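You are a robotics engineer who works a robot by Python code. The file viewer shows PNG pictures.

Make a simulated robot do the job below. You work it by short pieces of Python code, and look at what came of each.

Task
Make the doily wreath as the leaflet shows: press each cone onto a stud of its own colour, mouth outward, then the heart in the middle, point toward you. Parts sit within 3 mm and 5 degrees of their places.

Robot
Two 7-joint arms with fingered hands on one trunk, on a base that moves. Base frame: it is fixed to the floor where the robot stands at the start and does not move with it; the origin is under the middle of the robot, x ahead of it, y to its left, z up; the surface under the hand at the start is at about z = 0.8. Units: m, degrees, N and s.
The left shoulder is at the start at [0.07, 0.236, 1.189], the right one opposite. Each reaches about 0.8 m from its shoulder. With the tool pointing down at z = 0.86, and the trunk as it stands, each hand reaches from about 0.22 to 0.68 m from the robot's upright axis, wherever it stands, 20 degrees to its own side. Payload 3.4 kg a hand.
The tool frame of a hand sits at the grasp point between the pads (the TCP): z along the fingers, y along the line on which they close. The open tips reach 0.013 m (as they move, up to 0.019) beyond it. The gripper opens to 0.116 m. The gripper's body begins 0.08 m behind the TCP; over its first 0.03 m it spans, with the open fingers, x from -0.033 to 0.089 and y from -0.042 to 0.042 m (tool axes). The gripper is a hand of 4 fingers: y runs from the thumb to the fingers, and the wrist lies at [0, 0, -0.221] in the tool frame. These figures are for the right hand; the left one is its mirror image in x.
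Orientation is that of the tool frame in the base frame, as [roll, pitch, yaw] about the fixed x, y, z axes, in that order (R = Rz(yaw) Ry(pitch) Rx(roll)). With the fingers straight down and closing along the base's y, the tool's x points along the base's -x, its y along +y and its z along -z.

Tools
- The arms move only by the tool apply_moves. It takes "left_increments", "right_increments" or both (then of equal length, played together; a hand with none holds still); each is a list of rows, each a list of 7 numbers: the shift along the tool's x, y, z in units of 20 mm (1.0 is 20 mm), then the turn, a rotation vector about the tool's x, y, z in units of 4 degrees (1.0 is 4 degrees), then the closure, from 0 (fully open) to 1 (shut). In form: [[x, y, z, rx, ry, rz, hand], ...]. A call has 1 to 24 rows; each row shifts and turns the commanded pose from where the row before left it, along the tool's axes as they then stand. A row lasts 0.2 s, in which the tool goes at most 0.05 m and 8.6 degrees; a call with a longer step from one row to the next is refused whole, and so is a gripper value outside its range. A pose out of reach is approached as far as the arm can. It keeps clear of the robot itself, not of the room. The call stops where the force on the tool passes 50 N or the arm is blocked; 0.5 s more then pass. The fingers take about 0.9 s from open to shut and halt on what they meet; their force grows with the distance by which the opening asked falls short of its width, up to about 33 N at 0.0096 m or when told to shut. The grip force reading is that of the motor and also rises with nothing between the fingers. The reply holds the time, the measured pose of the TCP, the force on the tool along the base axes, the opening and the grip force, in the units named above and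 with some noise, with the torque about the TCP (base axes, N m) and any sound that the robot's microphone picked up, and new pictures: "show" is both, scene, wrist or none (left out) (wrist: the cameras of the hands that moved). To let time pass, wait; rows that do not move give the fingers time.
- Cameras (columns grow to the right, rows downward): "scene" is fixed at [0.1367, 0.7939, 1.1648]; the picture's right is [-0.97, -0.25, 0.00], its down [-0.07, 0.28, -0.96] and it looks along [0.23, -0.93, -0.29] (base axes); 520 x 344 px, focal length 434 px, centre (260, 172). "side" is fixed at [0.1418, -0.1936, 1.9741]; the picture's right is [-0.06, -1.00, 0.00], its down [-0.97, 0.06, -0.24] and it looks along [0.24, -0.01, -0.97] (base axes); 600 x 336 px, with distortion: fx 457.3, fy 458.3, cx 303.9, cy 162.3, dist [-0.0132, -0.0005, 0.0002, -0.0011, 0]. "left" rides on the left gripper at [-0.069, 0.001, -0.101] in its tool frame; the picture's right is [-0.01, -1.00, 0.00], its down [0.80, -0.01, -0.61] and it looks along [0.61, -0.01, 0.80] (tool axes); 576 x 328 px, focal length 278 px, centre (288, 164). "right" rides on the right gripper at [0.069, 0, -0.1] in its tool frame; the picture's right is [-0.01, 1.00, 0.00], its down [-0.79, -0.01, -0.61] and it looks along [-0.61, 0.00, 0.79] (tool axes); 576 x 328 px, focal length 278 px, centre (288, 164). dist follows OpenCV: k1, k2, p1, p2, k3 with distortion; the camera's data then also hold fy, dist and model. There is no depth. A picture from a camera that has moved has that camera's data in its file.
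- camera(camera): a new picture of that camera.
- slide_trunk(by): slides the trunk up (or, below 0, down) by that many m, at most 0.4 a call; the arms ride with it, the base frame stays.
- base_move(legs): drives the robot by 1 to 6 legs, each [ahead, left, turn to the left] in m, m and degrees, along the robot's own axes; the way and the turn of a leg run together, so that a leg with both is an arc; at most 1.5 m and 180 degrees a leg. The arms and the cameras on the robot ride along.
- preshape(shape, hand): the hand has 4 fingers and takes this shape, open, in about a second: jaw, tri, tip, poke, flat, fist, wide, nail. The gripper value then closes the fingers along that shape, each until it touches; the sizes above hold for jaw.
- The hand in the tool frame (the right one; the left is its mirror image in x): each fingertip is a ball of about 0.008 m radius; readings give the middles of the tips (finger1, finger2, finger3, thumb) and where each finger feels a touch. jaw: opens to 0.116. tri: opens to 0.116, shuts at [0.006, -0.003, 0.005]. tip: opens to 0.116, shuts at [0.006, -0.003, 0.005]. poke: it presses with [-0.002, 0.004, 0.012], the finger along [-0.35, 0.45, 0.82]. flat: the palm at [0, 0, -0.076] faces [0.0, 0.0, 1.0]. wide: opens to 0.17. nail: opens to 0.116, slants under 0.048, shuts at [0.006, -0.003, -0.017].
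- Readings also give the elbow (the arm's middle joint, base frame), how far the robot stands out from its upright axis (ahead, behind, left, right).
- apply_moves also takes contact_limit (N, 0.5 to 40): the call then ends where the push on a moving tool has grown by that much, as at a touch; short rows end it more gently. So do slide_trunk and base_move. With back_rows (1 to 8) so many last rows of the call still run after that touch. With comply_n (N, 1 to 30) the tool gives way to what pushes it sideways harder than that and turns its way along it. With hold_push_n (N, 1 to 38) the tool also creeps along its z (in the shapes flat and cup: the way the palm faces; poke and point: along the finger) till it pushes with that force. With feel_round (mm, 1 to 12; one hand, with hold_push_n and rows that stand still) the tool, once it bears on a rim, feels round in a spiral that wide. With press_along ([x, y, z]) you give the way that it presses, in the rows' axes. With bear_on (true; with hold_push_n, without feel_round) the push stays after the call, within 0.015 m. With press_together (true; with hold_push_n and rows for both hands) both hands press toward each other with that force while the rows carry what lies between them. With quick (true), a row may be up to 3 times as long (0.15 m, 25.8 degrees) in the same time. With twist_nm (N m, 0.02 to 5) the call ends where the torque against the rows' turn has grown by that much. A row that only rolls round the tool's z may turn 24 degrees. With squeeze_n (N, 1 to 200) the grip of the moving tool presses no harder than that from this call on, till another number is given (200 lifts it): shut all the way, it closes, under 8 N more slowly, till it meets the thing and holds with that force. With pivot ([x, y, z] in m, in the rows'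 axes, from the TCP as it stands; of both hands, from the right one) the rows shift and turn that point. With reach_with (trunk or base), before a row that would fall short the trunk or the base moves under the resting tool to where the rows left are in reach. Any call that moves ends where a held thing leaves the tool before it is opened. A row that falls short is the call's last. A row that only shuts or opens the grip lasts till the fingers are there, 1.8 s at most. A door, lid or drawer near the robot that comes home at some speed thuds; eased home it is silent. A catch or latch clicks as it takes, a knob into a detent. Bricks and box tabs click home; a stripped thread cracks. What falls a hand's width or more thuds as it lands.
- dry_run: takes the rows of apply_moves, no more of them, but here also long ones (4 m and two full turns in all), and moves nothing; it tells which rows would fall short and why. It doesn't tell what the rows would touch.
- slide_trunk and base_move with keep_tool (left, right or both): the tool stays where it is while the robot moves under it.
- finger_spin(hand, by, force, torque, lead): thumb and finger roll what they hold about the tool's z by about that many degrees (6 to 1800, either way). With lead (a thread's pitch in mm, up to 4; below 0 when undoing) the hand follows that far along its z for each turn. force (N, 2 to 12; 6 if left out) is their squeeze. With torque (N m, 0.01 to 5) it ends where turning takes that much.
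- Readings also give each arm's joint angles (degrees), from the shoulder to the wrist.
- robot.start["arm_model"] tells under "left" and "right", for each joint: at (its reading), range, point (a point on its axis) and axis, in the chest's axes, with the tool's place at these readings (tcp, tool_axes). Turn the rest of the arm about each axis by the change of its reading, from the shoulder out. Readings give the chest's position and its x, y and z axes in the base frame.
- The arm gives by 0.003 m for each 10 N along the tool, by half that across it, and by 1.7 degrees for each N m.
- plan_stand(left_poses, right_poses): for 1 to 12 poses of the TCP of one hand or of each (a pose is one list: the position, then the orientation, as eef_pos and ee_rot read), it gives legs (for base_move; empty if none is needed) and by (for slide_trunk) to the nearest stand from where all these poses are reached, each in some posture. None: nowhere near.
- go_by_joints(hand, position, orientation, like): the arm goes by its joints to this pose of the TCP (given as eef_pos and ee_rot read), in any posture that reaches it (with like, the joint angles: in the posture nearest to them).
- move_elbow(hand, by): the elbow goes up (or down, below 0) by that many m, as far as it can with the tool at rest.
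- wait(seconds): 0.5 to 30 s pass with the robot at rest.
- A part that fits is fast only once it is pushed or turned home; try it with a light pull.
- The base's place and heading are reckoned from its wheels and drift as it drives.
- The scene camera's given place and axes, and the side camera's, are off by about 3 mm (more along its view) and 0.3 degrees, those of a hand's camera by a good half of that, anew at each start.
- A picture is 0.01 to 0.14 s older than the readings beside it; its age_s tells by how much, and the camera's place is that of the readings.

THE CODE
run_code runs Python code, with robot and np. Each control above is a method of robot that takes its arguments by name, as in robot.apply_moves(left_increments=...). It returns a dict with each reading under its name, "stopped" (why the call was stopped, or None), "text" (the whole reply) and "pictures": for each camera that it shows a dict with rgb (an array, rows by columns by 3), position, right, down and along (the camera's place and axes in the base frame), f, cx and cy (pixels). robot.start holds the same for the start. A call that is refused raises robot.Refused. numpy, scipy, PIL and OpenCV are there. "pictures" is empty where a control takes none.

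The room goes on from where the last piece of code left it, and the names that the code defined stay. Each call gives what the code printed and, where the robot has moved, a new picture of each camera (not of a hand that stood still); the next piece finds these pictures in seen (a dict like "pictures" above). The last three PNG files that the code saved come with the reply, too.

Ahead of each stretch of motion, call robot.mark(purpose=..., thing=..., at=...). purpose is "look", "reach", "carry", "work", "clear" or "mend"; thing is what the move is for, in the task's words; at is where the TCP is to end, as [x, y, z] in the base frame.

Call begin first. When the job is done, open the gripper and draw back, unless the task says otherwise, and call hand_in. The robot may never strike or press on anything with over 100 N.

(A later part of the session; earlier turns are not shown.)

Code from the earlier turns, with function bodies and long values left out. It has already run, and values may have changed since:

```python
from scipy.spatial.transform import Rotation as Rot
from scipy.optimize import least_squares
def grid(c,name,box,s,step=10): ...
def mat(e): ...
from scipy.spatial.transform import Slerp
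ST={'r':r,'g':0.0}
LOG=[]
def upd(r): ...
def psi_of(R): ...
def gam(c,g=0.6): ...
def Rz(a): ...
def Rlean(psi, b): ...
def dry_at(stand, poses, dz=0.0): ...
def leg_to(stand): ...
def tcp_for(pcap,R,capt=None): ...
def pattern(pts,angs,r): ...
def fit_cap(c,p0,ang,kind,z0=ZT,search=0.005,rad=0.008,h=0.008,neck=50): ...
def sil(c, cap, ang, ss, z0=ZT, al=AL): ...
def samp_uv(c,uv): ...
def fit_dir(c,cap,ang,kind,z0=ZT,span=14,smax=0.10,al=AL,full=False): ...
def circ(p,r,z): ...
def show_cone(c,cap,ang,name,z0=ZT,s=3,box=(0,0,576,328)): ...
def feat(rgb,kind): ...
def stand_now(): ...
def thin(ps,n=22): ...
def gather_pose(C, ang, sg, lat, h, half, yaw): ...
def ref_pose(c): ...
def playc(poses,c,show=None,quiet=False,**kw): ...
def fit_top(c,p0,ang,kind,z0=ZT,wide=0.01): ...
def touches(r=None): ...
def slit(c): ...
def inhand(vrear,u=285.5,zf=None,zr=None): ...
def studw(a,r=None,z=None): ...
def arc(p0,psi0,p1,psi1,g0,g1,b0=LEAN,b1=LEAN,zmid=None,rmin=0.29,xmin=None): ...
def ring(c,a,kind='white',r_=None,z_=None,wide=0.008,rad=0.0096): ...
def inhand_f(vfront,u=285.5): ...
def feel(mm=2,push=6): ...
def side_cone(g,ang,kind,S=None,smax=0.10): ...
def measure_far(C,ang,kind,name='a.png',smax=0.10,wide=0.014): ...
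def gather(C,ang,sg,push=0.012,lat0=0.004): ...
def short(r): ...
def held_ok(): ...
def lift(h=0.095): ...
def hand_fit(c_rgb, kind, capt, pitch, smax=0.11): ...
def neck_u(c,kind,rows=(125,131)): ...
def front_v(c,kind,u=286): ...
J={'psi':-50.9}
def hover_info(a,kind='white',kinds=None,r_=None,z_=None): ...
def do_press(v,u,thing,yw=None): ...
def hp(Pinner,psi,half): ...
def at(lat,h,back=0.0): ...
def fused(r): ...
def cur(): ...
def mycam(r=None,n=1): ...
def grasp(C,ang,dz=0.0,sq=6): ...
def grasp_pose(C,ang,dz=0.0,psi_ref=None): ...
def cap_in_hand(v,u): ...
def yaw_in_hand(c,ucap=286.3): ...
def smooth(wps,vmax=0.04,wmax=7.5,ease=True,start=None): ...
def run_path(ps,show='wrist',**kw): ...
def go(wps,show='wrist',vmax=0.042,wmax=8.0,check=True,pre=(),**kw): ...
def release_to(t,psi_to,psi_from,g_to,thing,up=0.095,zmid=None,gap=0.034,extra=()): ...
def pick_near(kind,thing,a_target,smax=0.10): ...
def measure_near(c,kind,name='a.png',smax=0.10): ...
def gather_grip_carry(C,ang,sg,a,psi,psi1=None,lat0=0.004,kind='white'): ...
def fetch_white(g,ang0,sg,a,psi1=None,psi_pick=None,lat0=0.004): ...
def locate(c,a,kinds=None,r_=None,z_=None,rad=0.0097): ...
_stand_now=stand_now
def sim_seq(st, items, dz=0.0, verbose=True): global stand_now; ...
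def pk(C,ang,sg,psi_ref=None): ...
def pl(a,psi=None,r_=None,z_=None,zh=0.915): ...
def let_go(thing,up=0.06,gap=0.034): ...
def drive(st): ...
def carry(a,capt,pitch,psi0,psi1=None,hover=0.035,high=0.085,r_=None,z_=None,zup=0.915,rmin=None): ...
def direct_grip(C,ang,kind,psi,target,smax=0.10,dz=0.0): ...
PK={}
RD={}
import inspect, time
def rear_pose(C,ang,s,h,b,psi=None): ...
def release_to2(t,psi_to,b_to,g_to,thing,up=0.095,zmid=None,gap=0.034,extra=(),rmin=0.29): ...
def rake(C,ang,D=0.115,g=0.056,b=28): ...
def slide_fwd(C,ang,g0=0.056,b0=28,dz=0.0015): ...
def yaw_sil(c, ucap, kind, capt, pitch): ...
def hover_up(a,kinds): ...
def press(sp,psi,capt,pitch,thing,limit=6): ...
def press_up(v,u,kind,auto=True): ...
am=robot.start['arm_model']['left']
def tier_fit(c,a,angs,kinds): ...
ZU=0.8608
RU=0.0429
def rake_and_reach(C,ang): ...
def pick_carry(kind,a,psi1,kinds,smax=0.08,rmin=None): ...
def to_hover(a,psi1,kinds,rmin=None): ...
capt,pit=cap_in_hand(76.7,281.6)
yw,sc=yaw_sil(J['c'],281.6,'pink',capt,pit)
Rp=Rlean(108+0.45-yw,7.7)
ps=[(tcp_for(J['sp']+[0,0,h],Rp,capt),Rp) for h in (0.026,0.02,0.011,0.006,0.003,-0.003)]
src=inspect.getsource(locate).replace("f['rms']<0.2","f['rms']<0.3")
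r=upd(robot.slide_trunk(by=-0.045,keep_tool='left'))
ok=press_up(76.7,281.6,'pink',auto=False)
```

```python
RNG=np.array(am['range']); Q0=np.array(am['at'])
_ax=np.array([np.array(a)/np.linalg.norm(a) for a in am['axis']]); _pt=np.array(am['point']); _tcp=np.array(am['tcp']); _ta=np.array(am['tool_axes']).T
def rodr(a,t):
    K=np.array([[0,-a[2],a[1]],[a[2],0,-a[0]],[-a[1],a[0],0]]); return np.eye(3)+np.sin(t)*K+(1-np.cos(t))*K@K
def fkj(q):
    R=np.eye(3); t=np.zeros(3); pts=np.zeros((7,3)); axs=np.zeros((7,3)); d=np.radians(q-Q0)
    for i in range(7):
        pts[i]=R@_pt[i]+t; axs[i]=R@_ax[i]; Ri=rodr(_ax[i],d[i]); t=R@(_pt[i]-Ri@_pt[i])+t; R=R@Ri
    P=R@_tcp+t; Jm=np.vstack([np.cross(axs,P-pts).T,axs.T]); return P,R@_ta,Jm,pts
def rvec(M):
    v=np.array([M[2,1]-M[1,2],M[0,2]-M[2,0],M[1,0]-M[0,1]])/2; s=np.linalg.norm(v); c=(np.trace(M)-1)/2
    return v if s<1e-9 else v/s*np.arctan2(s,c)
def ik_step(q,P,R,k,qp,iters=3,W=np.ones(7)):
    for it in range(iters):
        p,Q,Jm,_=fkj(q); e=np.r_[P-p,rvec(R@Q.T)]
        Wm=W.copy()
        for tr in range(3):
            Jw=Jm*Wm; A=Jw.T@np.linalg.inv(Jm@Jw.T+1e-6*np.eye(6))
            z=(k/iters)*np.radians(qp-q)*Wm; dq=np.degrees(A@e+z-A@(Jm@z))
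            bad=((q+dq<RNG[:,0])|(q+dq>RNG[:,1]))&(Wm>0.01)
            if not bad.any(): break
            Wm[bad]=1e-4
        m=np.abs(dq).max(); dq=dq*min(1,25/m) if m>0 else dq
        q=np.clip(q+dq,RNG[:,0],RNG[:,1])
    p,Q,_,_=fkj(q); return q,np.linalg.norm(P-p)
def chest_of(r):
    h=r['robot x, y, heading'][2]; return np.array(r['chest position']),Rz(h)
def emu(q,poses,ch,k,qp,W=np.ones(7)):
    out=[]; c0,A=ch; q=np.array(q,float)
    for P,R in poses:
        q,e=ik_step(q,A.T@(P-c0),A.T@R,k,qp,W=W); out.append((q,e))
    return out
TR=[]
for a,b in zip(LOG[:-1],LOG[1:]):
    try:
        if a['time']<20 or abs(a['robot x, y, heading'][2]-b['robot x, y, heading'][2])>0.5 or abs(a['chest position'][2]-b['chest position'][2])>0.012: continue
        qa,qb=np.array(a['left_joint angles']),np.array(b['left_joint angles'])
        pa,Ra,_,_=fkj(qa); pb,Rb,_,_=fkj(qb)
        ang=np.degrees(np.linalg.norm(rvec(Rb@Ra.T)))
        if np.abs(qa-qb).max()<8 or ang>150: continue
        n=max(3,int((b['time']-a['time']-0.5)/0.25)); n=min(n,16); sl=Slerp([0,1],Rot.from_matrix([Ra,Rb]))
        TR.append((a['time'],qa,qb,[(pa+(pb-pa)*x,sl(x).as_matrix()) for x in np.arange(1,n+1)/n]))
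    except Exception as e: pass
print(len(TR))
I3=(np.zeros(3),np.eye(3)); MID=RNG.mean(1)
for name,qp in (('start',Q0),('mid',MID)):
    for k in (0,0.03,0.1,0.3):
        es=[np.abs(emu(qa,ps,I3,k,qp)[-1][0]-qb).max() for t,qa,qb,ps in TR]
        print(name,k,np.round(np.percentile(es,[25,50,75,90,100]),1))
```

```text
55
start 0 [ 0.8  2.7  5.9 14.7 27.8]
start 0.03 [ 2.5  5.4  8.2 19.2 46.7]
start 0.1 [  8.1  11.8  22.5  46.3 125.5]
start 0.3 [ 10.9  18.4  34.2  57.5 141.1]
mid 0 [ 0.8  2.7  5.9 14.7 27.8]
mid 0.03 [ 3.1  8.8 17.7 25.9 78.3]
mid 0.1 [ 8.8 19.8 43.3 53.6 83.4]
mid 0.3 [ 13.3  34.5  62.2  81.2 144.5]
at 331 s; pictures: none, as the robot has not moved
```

```python
CAP0=np.array([-0.0156,0,0.0218])
def dens(wps,start,step=0.05,dang=12):
    out=[]; p0,R0=start
    for w in wps:
        p1,R1=w[0],w[1]; n=int(max(1,np.ceil(np.linalg.norm(p1-p0)/step),np.ceil(np.degrees(np.linalg.norm(rvec(R1@R0.T)))/dang)))
        rv=rvec(R1@R0.T); an=np.linalg.norm(rv)
        for i in range(1,n+1): out.append((p0+(p1-p0)*i/n,(rodr(rv/an,an*i/n) if an>1e-9 else np.eye(3))@R0))
        p0,R0=p1,R1
    return out
def emu_seq(st,zc,q,p,psi,items,verbose=False,zup=0.95):
    global stand_now
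    stand_now=lambda: st; ch=(np.array([st[0],st[1],zc]),Rz(st[2])); res=[]; R=Rlean(psi,8)
    def run(wps):
        nonlocal q,p,R
        o=emu(q,dens(wps,(p,R)),ch,0,Q0); q=o[-1][0]; p,R=wps[-1][0],wps[-1][1]
        return max(x[1] for x in o),min(np.minimum(x[0]-RNG[:,0],RNG[:,1]-x[0])[[0,1,2,4,5,6]].min() for x in o)
    try:
        for kind,C,ang,pp,a,p1 in items:
            if kind=='pink':
                th,Rh=rear_pose(C,ang,0.085,0.08,28,pp); w=arc(p,psi,th,pp,0,0,b0=8,b1=28,zmid=0.925)
                w+=[rear_pose(C,ang,0.11,0.027,28,pp),rear_pose(C,ang,0.227,0.027,28,pp),rear_pose(C,ang,0.16,0.011,9,pp)]
            else:
                t,Rg=rear_pose(C,ang,0.038,0.011,9,pp); w=arc(p,psi,t+[0,0,0.06],pp,0,0,b0=8,b1=9,zmid=0.925)+[(t,Rg)]
            e1=run(w); q1=q.copy(); psi=pp
            up=np.array([p[0],p[1],zup]); Rp=Rlean(p1,7.7); sp=studw(a,RU,ZU)
            e2=run([(up,R)]+arc(up,psi,tcp_for(sp+[0,0,0.075],Rp,CAP0),p1,1,1,b1=7.7)+[(tcp_for(sp-[0,0,0.004],Rp,CAP0),Rp)]); q2=q.copy(); psi=p1
            run([(p+[0,0,0.075],R)])
            res.append((max(e1[0],e2[0]),min(e1[1],e2[1]),max(q1[3]*0,0),min(q1[3],q2[3])))
            if verbose: print(kind,a,'err %.4f %.4f marg %.0f %.0f'%(e1[0],e2[0],e1[1],e2[1]),np.round(q1).astype(int),np.round(q2).astype(int))
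    finally: stand_now=_stand_now
    return res,q,p,psi
def state_at(st,zc,q):
    P,Q,_,_=fkj(np.array(q,float)); p=np.array([st[0],st[1],zc])+Rz(st[2])@P; return p,psi_of(Rz(st[2])@Q)
O=np.array([0,-0.007,0])
pk_=lambda k,a,p1:('pink',PK[k][0]+O,PK[k][1],PK[k][1]-180,a,p1)
rd_=lambda k,pp,a,p1:('red',RD[k][0]+O,RD[k][1],RD[k][1]+pp,a,p1)
qn=np.array(ST['r']['left_joint angles'])
t0=time.time()
for st in [(0.04,-0.43,-15),(0.03,-0.43,-22),(0.02,-0.42,-28)]:
  for zc in (1.23,1.27):
    p,psi=state_at(st,zc,qn); print(st,zc,p,psi)
    res,q,p,psi=emu_seq(st,zc,qn,p,psi,[pk_(3,216,36),pk_(2,144,-36),pk_(1,72,-108),rd_(1,-180,108,-72),rd_(2,-180,180,0)],True)
print(time.time()-t0)
```

```text
(0.04, -0.43, -15) 1.23 [ 0.5868 -0.3174  0.9648] 124.2449229473675
pink 216 err 0.0779 0.3411 marg 2 0 [-13 105 -45 107 -77  20 -80] [-66 147  64  96 -88  64  60]
pink 144 err 0.2627 0.2464 marg 0 0 [ -52   55   43   85 -108   66 -105] [-66 147  60 105 -94  54 -13]
pink 72 err 0.1524 0.2269 marg 0 0 [ -25   67   27   39  -96   68 -144] [ -66  147   55   90  -72   48 -114]
red 108 err 0.1401 0.2171 marg 0 0 [ -66   76   45   78  -91   75 -172] [-66 147  56 100 -86  49 -62]
red 180 err 0.1339 0.2952 marg 0 0 [ -66   77   41   95  -96   71 -172] [-66 147  63 103 -94  60  28]
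(0.04, -0.43, -15) 1.27 [ 0.5868 -0.3174  1.0048] 124.2449229473675
pink 216 err 0.0002 0.0573 marg 4 0 [ 32  98 -85  99 -96  29 -69] [  66  -23  -95   33 -114   80   27]
pink 144 err 0.0001 0.0000 marg 11 22 [  54   98 -109   79  -63   30 -111] [  59    1  -85   75 -128   82  -36]
pink 72 err 0.0345 0.0000 marg 0 0 [ 155  119 -147   41 -101   66 -143] [  85   -1 -120   61  -74   56 -125]
red 108 err 0.0938 0.0759 marg 0 0 [  27   93  -72   76  -75   56 -172] [  46    3  -65   75 -138   87  -87]
red 180 err 0.0712 0.0675 marg 0 0 [   6   94  -52   93  -86   52 -172] [  45  -16  -66   60 -153   93  -11]
(0.03, -0.43, -22) 1.23 [ 0.5864 -0.3849  0.9648] 117.2449229473675
pink 216 err 0.0209 0.2817 marg 4 0 [ -42  126  -45  105 -123  -11  -11] [ -54  147   17  101 -164  -15  172]
pink 144 err 0.2129 0.2001 marg 0 0 [ -29  113  -61   83 -155  -24   10] [ -53  147   18  109 -164   -8   93]
pink 72 err 0.1338 0.1886 marg 0 0 [ -48   95  -47   43 -162  -49    7] [ -61  147   15   93 -164  -22   15]
red 108 err 0.1224 0.1790 marg 0 0 [ -66  113  -35   54 -164  -51 -147] [ -57  147   16  104 -164  -12   52]
red 180 err 0.1212 0.2395 marg 0 0 [ -59  128  -41   82 -164  -35 -143] [ -52  147   19  106 -164  -12  138]
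(0.03, -0.43, -22) 1.27 [ 0.5864 -0.3849  1.0048] 117.2449229473675
pink 216 err 0.0194 0.3191 marg 0 0 [-21 108 -54 101 -74   3 -73] [-66 147  58  94 -89  59  61]
pink 144 err 0.2316 0.2099 marg 0 0 [ -36  105  -51   77 -164  -21   16] [ -61  147   19  111 -146    6   69]
pink 72 err 0.1189 0.2097 marg 0 0 [ -18   87  -68   39 -164  -46   10] [ -66  147   15   92 -164  -17   14]
red 108 err 0.1339 0.1998 marg 0 0 [ -66  111  -28   54 -164  -47 -146] [ -64  147   15  103 -164   -5   49]
red 180 err 0.1305 0.2751 marg 0 0 [ -66  124  -32   77 -164  -33 -141] [-66 147  56 101 -96  55  30]
(0.02, -0.42, -28) 1.23 [ 0.5781 -0.4333  0.9648] 111.2449229473675
pink 216 err 0.0046 0.2573 marg 1 0 [ -23  120  -63  105 -136   -9   -2] [ -56  147   14  100 -164  -15  172]
pink 144 err 0.1861 0.1736 marg 0 0 [  -5  110  -84   83 -162  -24   13] [ -54  147   15  107 -164   -9   97]
pink 72 err 0.1065 0.1617 marg 0 0 [  12   83 -130   27 -138  -59    4] [ -61  147   12   92 -164  -23   17]
red 108 err 0.0946 0.1528 marg 0 0 [ -66  106  -39   52 -164  -51 -148] [ -57  147   13  103 -164  -12   54]
red 180 err 0.0941 0.2130 marg 0 0 [ -53  121  -48   83 -164  -34 -144] [ -54  147   16  103 -164  -14  142]
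(0.02, -0.42, -28) 1.27 [ 0.5781 -0.4333  1.0048] 111.2449229473675
pink 216 err 0.0324 0.2886 marg 1 0 [ -25  108  -59  101 -121   -4  -21] [-66 147  55  91 -86  58  59]
pink 144 err 0.1975 0.1930 marg 0 0 [  -7  102  -82   76 -162  -22   13] [ -62  147   14  108 -161    2   87]
pink 72 err 0.1110 0.3061 marg 0 0 [   2   71 -145   13 -112  -62    6] [  73  -14 -147    2 -164  -76   22]
red 108 err 0.2084 0.2432 marg 0 0 [  14   65 -146    2 -147  -71 -142] [  71  -20 -147    2 -164  -75   63]
red 180 err 0.2228 0.2786 marg 0 0 [  16   56 -147    2 -151  -73 -131] [  78  -23 -147    2 -164  -76  145]
4.920155763626099
at 331 s; pictures: none, as the robot has not moved
```

```python
def base_for(sh,h): 
    b=np.array([sh[0],sh[1],0])-Rz(h)@np.array([0.067,0.2376,0]); return (round(b[0],3),round(b[1],3),h)
def presweep(st,zc,q,zc0,tw,psi_w,b):
    # sweep at the present stand so that after the drive the tool is at tw
    global stand_now
    s0=tuple(ST['r']['robot x, y, heading']); p,psi=state_at(s0,zc0,q); psi=J['psi']+((psi-J['psi']+180)%360-180)
    t=np.array([s0[0],s0[1],0])+Rz(s0[2]-st[2])@(np.array(tw)-[st[0],st[1],0]); t[2]-=zc-zc0; ps=psi_w+s0[2]-st[2]
    w=arc(p,psi,t,ps,0,0,b0=8,b1=b)
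    o=emu(q,dens(w,(p,Rlean(psi,8))),(np.array([s0[0],s0[1],zc0]),Rz(s0[2])),0,Q0)
    return o[-1][0],max(x[1] for x in o),t,ps
for h in (-5,-15,-25):
  for shy in (-0.30,-0.34):
    for zc in (1.24,1.28):
        st=base_for((0.14 if h==-5 else 0.165,shy),h)
        th,Rh=rear_pose(PK[3][0]+O,180,0.085,0.10,28,0)
        q1,e,t,ps=presweep(st,zc,qn,zc,th,0,28)
        print(st,zc,'presweep',np.round(q1).astype(int),round(e,4),t)
        p,psi=state_at(st,zc,q1)
        emu_seq(st,zc,q1,p+[0,0.001,0],psi,[pk_(3,216,36),pk_(2,144,-36)],True)
```

```text
(np.float64(0.053), np.float64(-0.531), -5) 1.24 presweep [ -37   66   33   90 -105   57  -99] 0.0016 [ 0.6175 -0.3733  0.9141]
pink 216 err 0.0006 0.3067 marg 8 0 [ -33   73   12   83 -101   58  -97] [-66 147  63 106 -94  63  59]
pink 144 err 0.2251 0.2130 marg 0 0 [  -4   74  -11   53  -91   60 -121] [-66 147  57 112 -99  52 -17]
(np.float64(0.053), np.float64(-0.531), -5) 1.28 presweep [  -7   99  -35   86  -66   22 -104] 0.0308 [ 0.6175 -0.3733  0.9141]
pink 216 err 0.0070 0.3317 marg 6 0 [-19  73  -7  76 -99  52 -99] [-66 147  60 106 -98  60  62]
pink 144 err 0.2455 0.2439 marg 0 0 [ -66  116  -13   57 -164  -35   19] [ -66  147   54  112 -105   49  -13]
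(np.float64(0.053), np.float64(-0.571), -5) 1.24 presweep [ -33   68   30   80  -99   56 -108] 0.0027 [ 0.635  -0.3374  0.9141]
pink 216 err 0.0088 0.2679 marg 8 0 [ -26   81   -2   72  -87   52 -106] [-66 147  61 108 -94  62  57]
pink 144 err 0.1830 0.1742 marg 0 0 [  26   66  -25   25  -95   66 -141] [ -66  147   55  114 -100   51  -19]
(np.float64(0.053), np.float64(-0.571), -5) 1.28 presweep [ -26   67   20   76  -99   52 -110] 0.0 [ 0.635  -0.3374  0.9141]
pink 216 err 0.0022 0.0000 marg 1 2 [  20   82  -59   65  -76   43 -110] [  41   -9  -70   73 -151   99   20]
pink 144 err 0.0151 0.2061 marg 0 0 [  28   64  -39   20  -83   60 -144] [ -66  147   51  114 -106   47  -15]
(np.float64(0.039), np.float64(-0.512), -15) 1.24 presweep [  30  113  -77   95  -56   19 -109] 0.0006 [ 0.5648 -0.284   0.9141]
pink 216 err 0.0004 0.2649 marg 25 0 [  -3  105  -58   87  -52   24 -108] [-66 147  60 102 -90  62  58]
pink 144 err 0.1795 0.1702 marg 0 0 [ -44   65   32   57  -93   62 -124] [-66 147  54 111 -98  51 -15]
(np.float64(0.039), np.float64(-0.512), -15) 1.28 presweep [ -36  123  -46   91 -110  -21  -29] 0.0026 [ 0.5648 -0.284   0.9141]
pink 216 err 0.0088 0.2909 marg 6 0 [ -59  115  -28   81 -158  -16   17] [-66 147  57 102 -94  58  61]
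pink 144 err 0.1995 0.2020 marg 0 0 [ -66  107  -21   58 -159  -34   13] [ -66  147   50  110 -103   47  -11]
(np.float64(0.039), np.float64(-0.552), -15) 1.24 presweep [ -49   55   53   85 -103   60 -109] 0.0151 [ 0.5759 -0.2455  0.9141]
pink 216 err 0.0000 0.2250 marg 4 0 [ -50   60   38   77 -103   62 -107] [-66 147  58 105 -91  61  57]
pink 144 err 0.1389 0.1309 marg 0 0 [ -23   71   10   36  -83   62 -138] [-66 147  51 114 -99  50 -16]
(np.float64(0.039), np.float64(-0.552), -15) 1.28 presweep [  39  104  -88   81  -42   21 -128] 0.0615 [ 0.5759 -0.2455  0.9141]
pink 216 err 0.0007 0.2531 marg 0 0 [  23   93  -81   71  -51   30 -119] [-66 147  54 105 -96  57  60]
pink 144 err 0.1606 0.1652 marg 0 0 [ -41   98  -40   56 -164  -37   20] [ -66  147   47  113 -105   46  -12]
(np.float64(0.004), np.float64(-0.487), -25) 1.24 presweep [ -20  125  -67   95 -113  -24  -23] 0.0067 [ 0.5214 -0.2115  0.9141]
pink 216 err 0.0006 0.2176 marg 11 0 [ -43  117  -52   87 -139  -21    4] [ -57  147   13  100 -164  -17  172]
pink 144 err 0.1475 0.1380 marg 0 0 [ -38  101  -56   58 -160  -37   16] [ -55  147   12  110 -164   -6   87]
(np.float64(0.004), np.float64(-0.487), -25) 1.28 presweep [   3  114  -75   91 -142  -12   -7] 0.0016 [ 0.5214 -0.2115  0.9141]
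pink 216 err 0.0290 0.2519 marg 9 0 [ -44  107  -45   85 -155  -15   13] [-66 147  52  95 -88  56  56]
pink 144 err 0.1582 0.1615 marg 0 0 [   4   90  -89   50 -164  -36   20] [-66 147  45 105 -98  44 -13]
(np.float64(0.004), np.float64(-0.527), -25) 1.24 presweep [  59  117 -102   85  -51   26 -120] 0.0492 [ 0.5256 -0.1718  0.9141]
pink 216 err 0.0000 0.1840 marg 15 0 [  42  105 -104   77  -44   29 -121] [-66 147  53  99 -87  59  53]
pink 144 err 0.0949 0.0868 marg 0 0 [ -39   63   39   36  -93   65 -138] [-66 147  45 110 -96  47 -17]
(np.float64(0.004), np.float64(-0.527), -25) 1.28 presweep [ -23  114  -65   81 -120  -26  -19] 0.003 [ 0.5256 -0.1718  0.9141]
pink 216 err 0.0060 0.2132 marg 3 0 [ -47  103  -43   71 -161  -24   19] [-66 147  50  98 -90  55  55]
pink 144 err 0.1187 0.3304 marg 0 0 [  20   75 -115   18 -164  -54   20] [  66  -19 -147    2 -164  -76   95]
at 331 s; pictures: none, as the robot has not moved
```

```python
def ik_fix(st,zc,P,R,j1,seed):
    c0=np.array([st[0],st[1],zc]); A=Rz(st[2]); Pl=A.T@(P-c0); Rl=A.T@R
    def f(x):
        p,Q,_,_=fkj(np.r_[j1,x]); return np.r_[(p-Pl)*100,rvec(Rl@Q.T)*20]
    s=least_squares(f,np.clip(seed[1:],RNG[1:,0]+1,RNG[1:,1]-1),bounds=(RNG[1:,0],RNG[1:,1])); return np.r_[j1,s.x],np.abs(s.fun).max()
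seed=np.array([90,110,-120,80,-60,35,-110.])
for h in (-5,-15,-25):
  for shy in (-0.28,-0.33):
    for zc in (1.20,1.25):
        st=base_for((0.14 if h==-5 else 0.165,shy),h)
        th,Rh=rear_pose(PK[3][0]+O,180,0.085,0.12,28,0)
        q1,e=ik_fix(st,zc,th,Rh,95,seed)
        print(np.array(st),zc,np.round(q1).astype(int),round(e,4))
        p,psi=state_at(st,zc,q1)
        emu_seq(st,zc,q1,p+[0,0.001,0],psi,[pk_(3,216,36),pk_(2,144,-36)],True)
```

```text
[ 0.053 -0.511 -5.   ] 1.2 [  95  105 -106   99  -93   51  -90] 0.0
pink 216 err 0.0000 0.0000 marg 23 4 [  83   97 -113   92  -90   51  -90] [  80  -19 -100   63 -102   84   35]
pink 144 err 0.0000 0.0000 marg 16 28 [  88   92 -121   66  -70   52 -119] [  85    5 -104   93 -103   72  -29]
[ 0.053 -0.511 -5.   ] 1.25 [  95  102 -115   95  -93   42  -90] 0.0
pink 216 err 0.0000 0.0000 marg 20 2 [  84   90 -124   86  -86   41  -91] [  75  -21 -105   57 -104   79   33]
pink 144 err 0.0000 0.0000 marg 2 9 [  88   82 -139   57  -49   42 -128] [  87    0 -115   89 -100   61  -28]
[ 0.053 -0.561 -5.   ] 1.2 [  95  103 -106   87  -85   51 -103] 0.0
pink 216 err 0.0000 0.0000 marg 25 16 [  80   95 -111   80  -81   51 -102] [  79   -7  -98   79 -105   86   39]
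pink 144 err 0.0000 0.0000 marg 20 29 [  77   82 -120   44  -50   54 -136] [  88   14 -106  104 -103   70  -28]
[ 0.053 -0.561 -5.   ] 1.25 [  95   99 -116   84  -81   42 -105] 0.0
pink 216 err 0.0000 0.0000 marg 19 15 [  76   88 -118   73  -73   41 -106] [  74   -8 -102   74 -109   82   38]
pink 144 err 0.0001 0.0000 marg 0 22 [  60   71 -119   28  -30   52 -146] [  85   12 -113   99 -107   64  -27]
[  0.039  -0.492 -15.   ] 1.2 [  95  120 -105  103  -95   53  -91] 0.0
pink 216 err 0.0000 0.0000 marg 7 15 [  85  112 -116   97  -92   51  -90] [  78   -8  -96   68 -105   87   39]
pink 144 err 0.0000 0.0000 marg 11 27 [  88  107 -121   71  -73   52 -118] [  77   16  -95   98 -110   80  -26]
[  0.039  -0.492 -15.   ] 1.25 [  95  117 -114  100  -96   43  -91] 0.0
pink 216 err 0.0000 0.0000 marg 15 13 [  86  105 -127   90  -89   40  -90] [  74  -10 -101   63 -107   81   38]
pink 144 err 0.0000 0.0000 marg 5 23 [  93   99 -140   63  -58   42 -125] [  76   14 -102   93 -112   72  -26]
[  0.039  -0.542 -15.   ] 1.2 [  95  118 -105   92  -87   53 -103] 0.0
pink 216 err 0.0000 0.0000 marg 9 18 [  85  110 -117   85  -83   50 -102] [  77    4  -94   84 -108   89   43]
pink 144 err 0.0000 0.0000 marg 14 28 [  90   98 -131   51  -55   53 -135] [  78   26  -97  108 -111   79  -26]
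[  0.039  -0.542 -15.   ] 1.25 [  95  115 -114   89  -85   44 -105] 0.0
pink 216 err 0.0000 0.0000 marg 13 24 [  85  102 -128   78  -75   40 -105] [  73    2  -99   79 -111   83   42]
pink 144 err 0.0066 0.0000 marg 1 17 [  66   84 -137   40  -15   46 -151] [  73   24 -100  104 -117   74  -27]
[  0.004  -0.467 -25.   ] 1.2 [  95  130 -104  103  -95   53  -91] 0.0
pink 216 err 0.0000 0.0000 marg 3 8 [  68  118 -110   97  -83   42  -90] [  68    1  -79   68 -121   96   35]
pink 144 err 0.0000 0.0000 marg 7 10 [  70  113 -116   71  -57   44 -123] [  55   22  -69   98 -127   95  -35]
[  0.004  -0.467 -25.   ] 1.25 [  95  127 -113  100  -96   44  -91] 0.0
pink 216 err 0.0000 0.0000 marg 4 19 [  91  116 -130   90  -91   42  -90] [  75    0  -98   63 -106   81   38]
pink 144 err 0.0000 0.0000 marg 6 21 [  96  111 -139   63  -63   44 -124] [  67   24  -90   93 -119   79  -29]
[  0.004  -0.517 -25.   ] 1.2 [  95  128 -103   92  -88   53 -103] 0.0
pink 216 err 0.0000 0.0000 marg 4 3 [  67  115 -111   85  -71   42 -105] [  61   11  -73   84 -126  101   36]
pink 144 err 0.0000 0.0000 marg 3 8 [  77  105 -128   51  -43   50 -138] [  50   31  -65  108 -128   97  -36]
[  0.004  -0.517 -25.   ] 1.25 [  95  125 -112   89  -86   44 -104] 0.0
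pink 216 err 0.0000 0.0000 marg 4 20 [  92  114 -132   78  -79   42 -105] [  72   12  -95   79 -111   83   42]
pink 144 err 0.0002 0.0000 marg 1 14 [ 142  120 -138   40  -98   65 -135] [  95   26 -124  104 -101   55  -19]
at 331 s; pictures: none, as the robot has not moved
```

```python
for h in (-12,-18):
  for sh in ((0.165,-0.235),(0.165,-0.255),(0.18,-0.245)):
    for zc in (1.15,1.19):
        st=base_for(sh,h)
        th,Rh=rear_pose(PK[3][0]+O,180,0.085,0.12,28,0)
        q1,e=ik_fix(st,zc,th,Rh,100,seed)
        print(np.array(st),zc,np.round(q1).astype(int),round(e,4))
        p,psi=state_at(st,zc,q1)
        emu_seq(st,zc,q1,p+[0,0.001,0],psi,[pk_(3,216,36),pk_(2,144,-36),pk_(1,72,-108),rd_(1,180,108,-72),rd_(2,180,180,0),rd_(3,180,36,216)],True)
```

```text
1   90] [  91   -9 -101   77  -94   81    9]
red 36 err 0.0000 0.0137 marg 16 0 [  97  100 -116  107  -94   81  110] [ 110  -19 -147   51  -18   63  172]
[  0.05   -0.453 -12.   ] 1.19 [ 100  118 -107  113 -102   57  -81] 0.0
pink 216 err 0.0000 0.0016 marg 7 0 [  90  111 -118  106 -100   55  -79] [  75  -23  -90   50 -111   90   32]
pink 144 err 0.0000 0.0000 marg 13 19 [  70  108 -106   85  -77   48 -107] [  71    3  -88   88 -115   86  -30]
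pink 72 err 0.0000 0.0000 marg 2 28 [  74   88 -127   36  -35   57 -153] [  81    8  -95   74  -93   75 -120]
red 108 err 0.0000 0.0000 marg 25 20 [  79   87 -115   50  -70   70   63] [ 83   9 -99  87 -98  72 -71]
red 180 err 0.0000 0.0000 marg 23 13 [  87   97 -115   84  -86   71   89] [  84  -10 -102   75 -100   79    9]
red 36 err 0.0000 0.0138 marg 22 0 [  85   96 -113  103  -93   71  110] [ 103  -19 -147   47  -21   61  172]
[  0.05   -0.473 -12.   ] 1.15 [ 100  119 -100  110  -97   63  -86] 0.0
pink 216 err 0.0000 0.0000 marg 2 6 [  89  115 -109  106  -96   62  -85] [ 85 -17 -96  62 -98  89  37]
pink 144 err 0.0000 0.0000 marg 7 25 [  92  113 -111   83  -86   62 -109] [  85    8  -95   95 -102   81  -26]
pink 72 err 0.0003 0.0002 marg 7 17 [  88   86 -140   27  -33   65 -157] [  96   11 -108   81  -77   68 -119]
red 108 err 0.0000 0.0000 marg 2 2 [ 113   87 -145   47  -71   76   59] [ 102   11 -113   94  -81   62  -70]
red 180 err 0.0000 0.0000 marg 0 3 [ 148  115 -144   83 -112   98   82] [ 101   -7 -110   83  -84   71   11]
red 36 err 0.0000 0.0145 marg 4 0 [ 135  110 -143  104 -104   93  104] [ 113  -16 -147   58  -18   59  172]
[  0.05   -0.473 -12.   ] 1.19 [ 100  118 -107  109  -99   56  -86] 0.0
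pink 216 err 0.0000 0.0000 marg 7 5 [  90  111 -117  103  -98   55  -84] [  82  -18 -100   59  -99   85   37]
pink 144 err 0.0000 0.0000 marg 9 28 [  95  109 -121   80  -84   56 -110] [  84    7 -100   93 -104   76  -26]
pink 72 err 0.0157 0.4475 marg 0 0 [  40   71 -139    3   19   71 -167] [  82  -23  -37    2 -139   75 -161]
red 108 err 0.4101 0.4449 marg 0 0 [  55   62 -108    2  -48   80   39] [  78  -23  -71    2 -110   72 -123]
red 180 err 0.5982 0.3652 marg 0 0 [  55   48 -114    2  -43   82   44] [  73  -23 -104    2  -93   75  -36]
red 36 err 0.6527 0.5678 marg 0 0 [ 120    1  -42    2 -149   92   70] [  78  -23  -69    2 -109   82  165]
[  0.065  -0.463 -12.   ] 1.15 [100 122 -99 114 -98  64 -85] 0.0
pink 216 err 0.0000 0.0000 marg 5 1 [ 61 115 -92 111 -90  50 -82] [  72  -19  -81   61 -118  100   35]
pink 144 err 0.0038 0.0000 marg 1 6 [  61  113  -95   89  -73   51 -110] [  66    4  -78   95 -120   98  -30]
pink 72 err 0.0000 0.0000 marg 0 11 [  55   96  -98   42  -45   61 -151] [  68    9  -72   82 -110   93 -118]
red 108 err 0.0000 0.0000 marg 11 1 [ 33  94 -66  56 -72  74  63] [  65   11  -73   94 -117   95  -73]
red 180 err 0.0000 0.0000 marg 2 1 [ 26 105 -62  88 -73  65  86] [  75   -6  -86   83 -113   95    9]
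red 36 err 0.0000 0.0531 marg 3 0 [ 46 103 -74 108 -86  71 108] [  49  -21  -25   60 -164  113  172]
[  0.065  -0.463 -12.   ] 1.19 [ 100  122 -107  113 -101   57  -84] 0.0
pink 216 err 0.0000 0.0000 marg 3 3 [  91  114 -118  107 -100   55  -82] [  81  -20 -100   58  -99   85   38]
pink 144 err 0.0000 0.0000 marg 4 26 [  98  114 -121   85  -88   57 -108] [  84    4 -101   93 -103   76  -23]
pink 72 err 0.0001 0.0002 marg 1 21 [  82   88 -142   33  -26   58 -158] [  84   10 -100   80  -90   71 -116]
red 108 err 0.0000 0.0000 marg 18 17 [  91   89 -129   51  -69   69   61] [  89   11 -105   92  -95   67  -67]
red 180 err 0.0000 0.0000 marg 19 14 [ 104  102 -128   85  -91   75   87] [  90   -9 -107   81  -95   75   13]
red 36 err 0.0000 0.0245 marg 19 0 [ 103  101 -128  105  -97   75  108] [ 109  -18 -147   58  -19   55  172]
[  0.028  -0.44  -18.   ] 1.15 [100 125 -99 114 -99  64 -82] 0.0
pink 216 err 0.0000 0.0000 marg 3 2 [ 64 118 -95 110 -90  50 -79] [  74  -17  -78   53 -118   98   31]
pink 144 err 0.0000 0.0000 marg 3 3 [  60  116  -97   89  -71   49 -108] [  64    7  -72   90 -123   99  -34]
pink 72 err 0.0000 0.0000 marg 4 8 [  59  100 -106   44  -42   60 -149] [  66   11  -66   76 -114   95 -122]
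red 108 err 0.0000 0.0000 marg 8 1 [ 24  98 -65  56 -62  70  63] [  65   14  -70   89 -117   95  -76]
red 180 err 0.0000 0.0001 marg 2 2 [ 26 108 -66  87 -69  63  86] [  76   -2  -84   77 -113   94    6]
red 36 err 0.0000 0.0270 marg 4 0 [ 48 105 -77 107 -84  69 110] [  56  -18  -20   51 -164  109  172]
[  0.028  -0.44  -18.   ] 1.19 [ 100  124 -106  113 -102   58  -81] 0.0
pink 216 err 0.0000 0.0000 marg 0 5 [  92  117 -119  106 -101   56  -80] [ 81 -18 -99  50 -99  84  33]
pink 144 err 0.0000 0.0000 marg 1 22 [  94  117 -119   85  -87   56 -105] [  81    9  -97   88 -105   78  -27]
pink 72 err 0.0006 0.0000 marg 7 25 [  80   93 -137   36  -29   56 -155] [  75   14  -86   74 -101   80 -120]
red 108 err 0.0000 0.0000 marg 28 21 [  63   92 -104   50  -66   68   62] [  74   16  -88   87 -107   80  -72]
red 180 err 0.0000 0.0000 marg 22 11 [ 64 102 -98  84 -80  66  88] [  75   -3  -91   75 -112   87    7]
red 36 err 0.0000 0.0121 marg 13 0 [ 56 101 -89 103 -88  66 110] [  61   -9  -44   44 -138   97  172]
[  0.028  -0.46  -18.   ] 1.15 [100 125 -98 110 -97  64 -86] 0.0
pink 216 err 0.0000 0.0000 marg 3 1 [ 62 118 -95 106 -86  50 -84] [  73  -11  -78   62 -119  100   34]
pink 144 err 0.0000 0.0000 marg 2 3 [  61  115  -98   83  -68   50 -112] [  63   11  -71   95 -123  100  -33]
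pink 72 err 0.0004 0.0000 marg 2 21 [  70   91 -126   26  -28   65 -158] [  76   18  -81   81 -100   86 -119]
red 108 err 0.0000 0.0000 marg 22 16 [ 63  94 -96  47 -70  75  59] [  75   20  -82   94 -106   86  -72]
red 180 err 0.0000 0.0000 marg 17 5 [ 64 105 -92  83 -80  73  85] [  77    2  -86   83 -111   93    8]
red 36 err 0.0000 0.0189 marg 7 0 [ 56 106 -83 104 -85  71 106] [ 112   -9 -147   58  -20   60  172]
[  0.028  -0.46  -18.   ] 1.19 [ 100  124 -105  109 -100   57  -86] 0.0
pink 216 err 0.0000 0.0000 marg 0 11 [  92  118 -118  103  -98   55  -84] [  82  -12  -98   59 -100   85   37]
pink 144 err 0.0000 0.0000 marg 3 23 [  94  115 -119   80  -83   56 -110] [  80   13  -96   93 -107   79  -26]
pink 72 err 0.0149 0.0001 marg 0 6 [  92   94 -146   34  -32   58 -155] [  81   18  -94   79  -94   75 -119]
red 108 err 0.0000 0.0000 marg 22 19 [  78   87 -125   40  -57   69   55] [  85   19 -101   92  -98   70  -70]
red 180 err 0.0000 0.0000 marg 22 17 [  95  103 -122   79  -87   73   85] [  86    1 -103   81  -99   78   11]
red 36 err 0.0000 0.0189 marg 22 0 [  92  104 -119  100  -93   73  106] [ 106  -10 -147   55  -23   57  172]
[  0.043  -0.45  -18.   ] 1.15 [100 128 -98 114 -98  64 -85] 0.0
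pink 216 err 0.0000 0.0000 marg 0 1 [ 61 120 -95 111 -88  48 -82] [  72  -14  -78   61 -120  100   35]
pink 144 err 0.0042 0.0000 marg 1 4 [  64  119 -100   89  -71   50 -110] [  64    9  -73   95 -122   99  -31]
pink 72 err 0.0000 0.0000 marg 3 10 [  66  101 -113   42  -41   61 -152] [  66   14  -68   82 -112   94 -118]
red 108 err 0.0000 0.0000 marg 10 2 [ 32  99 -75  56 -62  69  61] [  63   16  -70   95 -117   96  -73]
red 180 err 0.0000 0.0008 marg 3 2 [ 28 110 -70  88 -67  61  84] [  75    0  -84   83 -114   96    9]
red 36 err 0.0000 0.0543 marg 3 0 [ 48 108 -78 109 -83  67 108] [  50  -17  -21   60 -164  113  172]
[  0.043  -0.45  -18.   ] 1.19 [ 100  128 -105  113 -101   58  -84] 0.0
pink 216 err 0.0000 0.0000 marg 4 9 [  73  117 -109  107  -94   47  -81] [  74  -14  -88   59 -113   92   36]
pink 144 err 0.0000 0.0000 marg 5 16 [  73  115 -111   85  -74   47 -110] [  68   11  -83   93 -118   90  -28]
pink 72 err 0.0002 0.0001 marg 2 21 [  70   92 -136   33  -18   57 -160] [  69   16  -78   80 -108   85 -118]
red 108 err 0.0000 0.0000 marg 22 15 [ 49  94 -93  51 -62  67  60] [  66   18  -80   93 -115   86  -72]
red 180 err 0.0000 0.0000 marg 15 1 [ 45 104 -85  85 -74  61  86] [  67   -1  -83   81 -121   94    7]
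red 36 err 0.0000 0.0438 marg 3 0 [ 30 105 -70 105 -82  58 108] [  48  -16  -22   58 -164  108  172]
at 331 s; pictures: none, as the robot has not moved
```

```python
r=let_go('pink cone',up=0.035,gap=0.032); short(r)
SC=(0.039,-0.447,-15.0)
th,Rh=rear_pose(PK[3][0]+O,180.2,0.085,0.080,28,0.2)
robot.mark(purpose='reach',thing='pink cone',at=list(map(float,th)))
r=upd(robot.slide_trunk(by=0.042)); LOG.append(r); short(r)
assert cur()[0][2]>0.945
r=drive(SC)
q=np.array(r['left_joint angles']); zc=r['chest position'][2]; st=tuple(r['robot x, y, heading']); print(q,zc)
for j1 in (80,90,100):
    tz=th+[0,0,0.04]
    q1,e=ik_fix(st,zc,tz,Rh,j1,seed); print(np.round(q1),e)
    for x in np.linspace(0,1,9):
        P,Q,_,pts=fkj(q+(q1-q)*x); Pw=np.array([st[0],st[1],zc])+Rz(st[2])@P; Qw=Rz(st[2])@Q
        print('   ',Pw,'z-axis',Qw[:,2],'elbow',np.array([st[0],st[1],zc])+Rz(st[2])@pts[3])
```

```text
t 332.4 None [ 0.5081 -0.714   0.9158] psi 108.2 F [0.3, 0.1, -0.5] gap 0.0316 grip 0.1 touch [None, None, None, None] []
t 333.6 None [ 0.5098 -0.7148  0.9572] psi 108.1 F [-0.6, -0.7, -0.4] gap 0.0316 grip 0.0 touch [None, None, None, None] []
t 335.6 None [ 0.589  -0.3364  0.958 ] psi 124.6 F [0.5, -1.4, -0.2] gap 0.0316 grip 0.1 touch [None, None, None, None] []
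[0.04, -0.447, -14.6]
[-59.  145.4  42.5  88.5 -61.9  72.8  86.1] 1.1902
[ 80. 119. -95. 113. -96.  48. -79.] 1.1102230246251565e-14
    [ 0.5851 -0.3317  0.9594] z-axis [-0.0752  0.1106 -0.991 ] elbow [ 0.4061 -0.1526  1.294 ]
    [ 0.6288 -0.2247  1.0164] z-axis [ 0.1073  0.2396 -0.9649] elbow [ 0.3667 -0.1226  1.3401]
    [ 0.6373 -0.1169  1.0716] z-axis [ 0.2198  0.3368 -0.9156] elbow [ 0.3169 -0.0901  1.3685]
    [ 0.6151 -0.0199  1.1057] z-axis [ 0.2765  0.3914 -0.8777] elbow [ 0.2629 -0.0576  1.377 ]
    [0.5764 0.0547 1.1081] z-axis [ 0.3041  0.3968 -0.8661] elbow [ 0.2114 -0.0274  1.3658]
    [0.5383 0.098  1.0793] z-axis [ 0.328   0.3524 -0.8765] elbow [ 0.1684 -0.0017  1.3375]
    [0.5146 0.1058 1.0304] z-axis [ 0.3635  0.264  -0.8934] elbow [0.1386 0.0181 1.2972]
    [0.511  0.0791 0.977 ] z-axis [ 0.413   0.1425 -0.8995] elbow [0.1245 0.0313 1.2511]
    [0.5248 0.0241 0.9341] z-axis [ 0.4695  0.0016 -0.883 ] elbow [0.126  0.038  1.2057]
[  90.  120. -101.  113.  -99.   52.  -80.] 2.220446049250313e-14
    [ 0.5851 -0.3317  0.9594] z-axis [-0.0752  0.1106 -0.991 ] elbow [ 0.4061 -0.1526  1.294 ]
    [ 0.6306 -0.2185  1.0242] z-axis [ 0.1174  0.255  -0.9598] elbow [ 0.3636 -0.1218  1.3436]
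    [ 0.6361 -0.1042  1.0865] z-axis [ 0.2296  0.3633 -0.903 ] elbow [ 0.3093 -0.0882  1.3732]
    [ 0.6075 -0.0021  1.1237] z-axis [ 0.2787  0.4228 -0.8623] elbow [ 0.2508 -0.0545  1.3801]
    [0.5622 0.0748 1.1236] z-axis [ 0.2979  0.4264 -0.8541] elbow [ 0.1958 -0.0235  1.3646]
    [0.5212 0.1169 1.0886] z-axis [ 0.3173  0.3748 -0.8711] elbow [0.1517 0.0023 1.3304]
    [0.4996 0.12   1.033 ] z-axis [ 0.3534  0.2768 -0.8936] elbow [0.1235 0.0214 1.2839]
    [0.5025 0.0864 0.9759] z-axis [ 0.4072  0.1468 -0.9015] elbow [0.1136 0.033  1.2325]
    [0.5248 0.0241 0.9341] z-axis [ 0.4695  0.0016 -0.883 ] elbow [0.1213 0.0376 1.1841]
[ 100.  121. -107.  113. -102.   57.  -81.] 1.6653345369377348e-14
    [ 0.5851 -0.3317  0.9594] z-axis [-0.0752  0.1106 -0.991 ] elbow [ 0.4061 -0.1526  1.294 ]
    [ 0.6324 -0.2126  1.0322] z-axis [ 0.1277  0.2711 -0.954 ] elbow [ 0.3605 -0.1214  1.3473]
    [ 0.6344 -0.092   1.1022] z-axis [ 0.2388  0.3909 -0.8889] elbow [ 0.3016 -0.0868  1.378 ]
    [0.5984 0.0153 1.1424] z-axis [ 0.2792  0.4554 -0.8454] elbow [ 0.2382 -0.0521  1.383 ]
    [0.546  0.0947 1.1394] z-axis [ 0.2889  0.4567 -0.8414] elbow [ 0.1798 -0.0205  1.3629]
    [0.5019 0.1356 1.0975] z-axis [ 0.3036  0.397  -0.8662] elbow [0.1346 0.0053 1.3225]
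    [0.483  0.134  1.0347] z-axis [ 0.341   0.2887 -0.8947] elbow [0.1084 0.0234 1.2693]
    [0.4933 0.0935 0.9741] z-axis [ 0.4002  0.1502 -0.904 ] elbow [0.1034 0.0333 1.2126]
    [0.5248 0.0241 0.9341] z-axis [ 0.4695  0.0016 -0.883 ] elbow [0.1179 0.0356 1.1613]
at 336 s; pictures: scene, right, left, side
```

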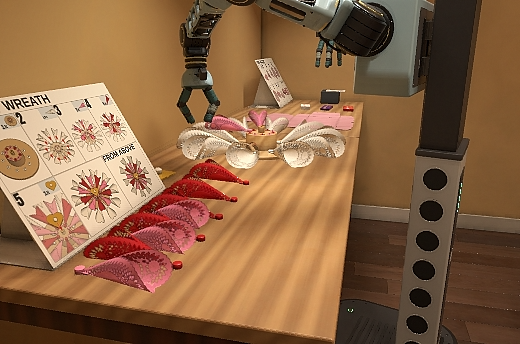

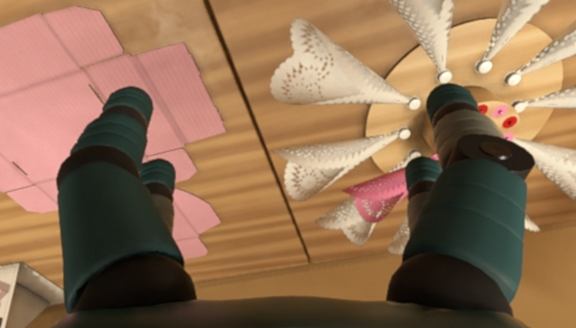

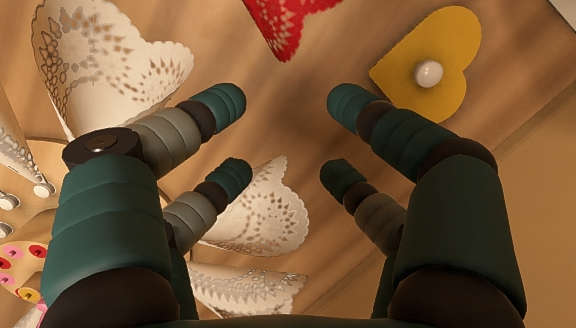

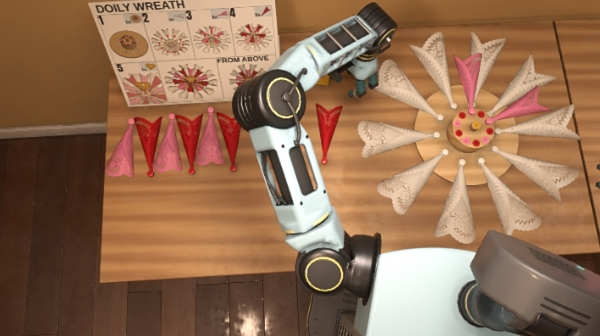

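```python
HV1=mycam(n=4)
for j1 in (80,85,90):
    q1,e=ik_fix(st,zc,th+[0,0,0.03],Rh,j1,seed); print(np.round(q1))
    p,psi=state_at(st,zc,q1)
    emu_seq(st,zc,q1,p+[0,0.001,0],psi,[pk_(3,216,36),pk_(2,144,-36),pk_(1,72,-108),rd_(1,180,108,-72),rd_(2,180,180,0)],True)
grid(gam(HV1),'a.png',(350,0,510,140),6,10)
```

```text
[ 80. 118. -97. 112. -97.  46. -78.]
pink 216 err 0.0000 0.0000 marg 12 2 [  69  111 -103  106  -95   47  -78] [  74  -21  -88   50 -113   90   31]
pink 144 err 0.0000 0.0000 marg 11 16 [  67  109 -105   85  -74   46 -107] [  68    6  -84   87 -118   89  -31]
pink 72 err 0.0000 0.0000 marg 2 27 [  74   90 -129   36  -32   57 -154] [  78   10  -91   74  -97   77 -120]
red 108 err 0.0000 0.0000 marg 28 21 [  71   89 -108   51  -69   70   63] [  79   12  -94   87 -103   76  -72]
red 180 err 0.0000 0.0000 marg 25 17 [  75   99 -105   84  -84   69   89] [  80   -6  -96   75 -106   83    8]
[  85.  119. -100.  112.  -99.   49.  -79.]
pink 216 err 0.0000 0.0000 marg 10 2 [  75  111 -108  106  -96   49  -78] [  76  -21  -91   50 -109   89   32]
pink 144 err 0.0000 0.0000 marg 10 20 [  74  110 -109   85  -78   48 -106] [  72    6  -88   87 -114   86  -30]
pink 72 err 0.0001 0.0000 marg 2 27 [  75   90 -130   36  -32   57 -154] [  78   10  -91   74  -96   77 -120]
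red 108 err 0.0000 0.0000 marg 28 21 [  72   89 -110   51  -69   70   63] [  79   12  -95   87 -102   76  -71]
red 180 err 0.0000 0.0000 marg 25 17 [  77   99 -107   84  -84   69   89] [  80   -6  -97   75 -105   83    8]
[  90.  119. -103.  112. -100.   51.  -79.]
pink 216 err 0.0000 0.0000 marg 8 2 [  80  112 -111  106  -98   51  -79] [  78  -21  -94   50 -106   87   33]
pink 144 err 0.0000 0.0000 marg 8 24 [  81  111 -113   85  -81   51 -106] [  76    6  -92   87 -110   82  -28]
pink 72 err 0.0001 0.0000 marg 5 26 [  84   90 -139   36  -32   57 -154] [  81   10  -96   74  -92   74 -120]
red 108 err 0.0000 0.0000 marg 25 19 [  82   89 -120   51  -69   70   63] [  84   12 -100   87  -98   71  -71]
red 180 err 0.0000 0.0000 marg 23 16 [  90  100 -118   84  -87   72   89] [  85   -7 -102   75 -100   79    9]
at 336 s; pictures: a.png
```

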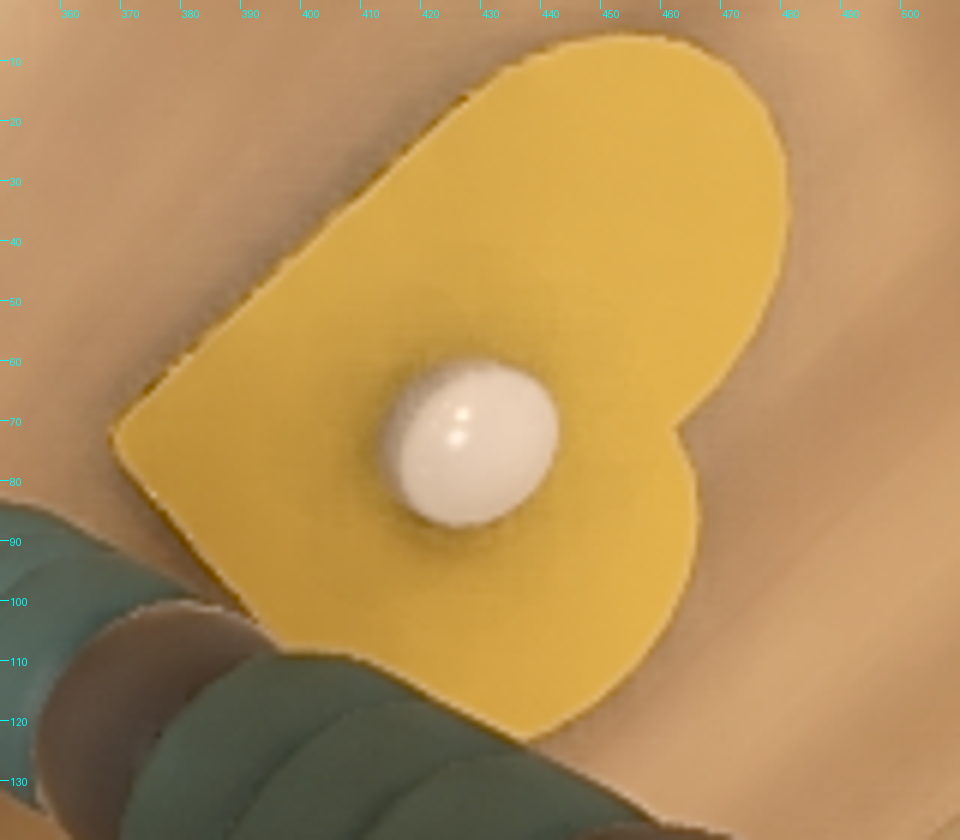

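```python
tz=th+[0,0,0.025]
q1,e=ik_fix(st,zc,tz,Rh,84,seed)
rpy=Rot.from_matrix(Rh).as_euler('xyz',degrees=True)
r=upd(robot.go_by_joints(hand='left',position=list(map(float,tz)),orientation=list(map(float,rpy)),like=list(map(float,q1)))); LOG.append(r); short(r); print(r['left_joint angles'],r['left_elbow'])
J['psi']=0.2
C2,ang2,fr,sc=measure_far(PK[3][0]+O,180.3,'pink',smax=0.07)
```

```text
t 340.0 None [0.5251 0.0245 0.9182] psi 0.4 F [-0.6, -0.2, 0.3] gap 0.0316 grip 0.1 touch [None, None, None, None] []
[79.6, 118.8, -97.7, 112.6, -97.6, 45.2, -78.2] [0.1317, 0.0398, 1.2083]
hand {'p': array([0.5942, 0.0296, 0.808 ]), 'frac': 1.0} (np.float64(180.8), 0.49659510100739546) shift [-1.2  4.8 -0.8]
at 340 s; pictures: scene, right, left, side, a.png
```

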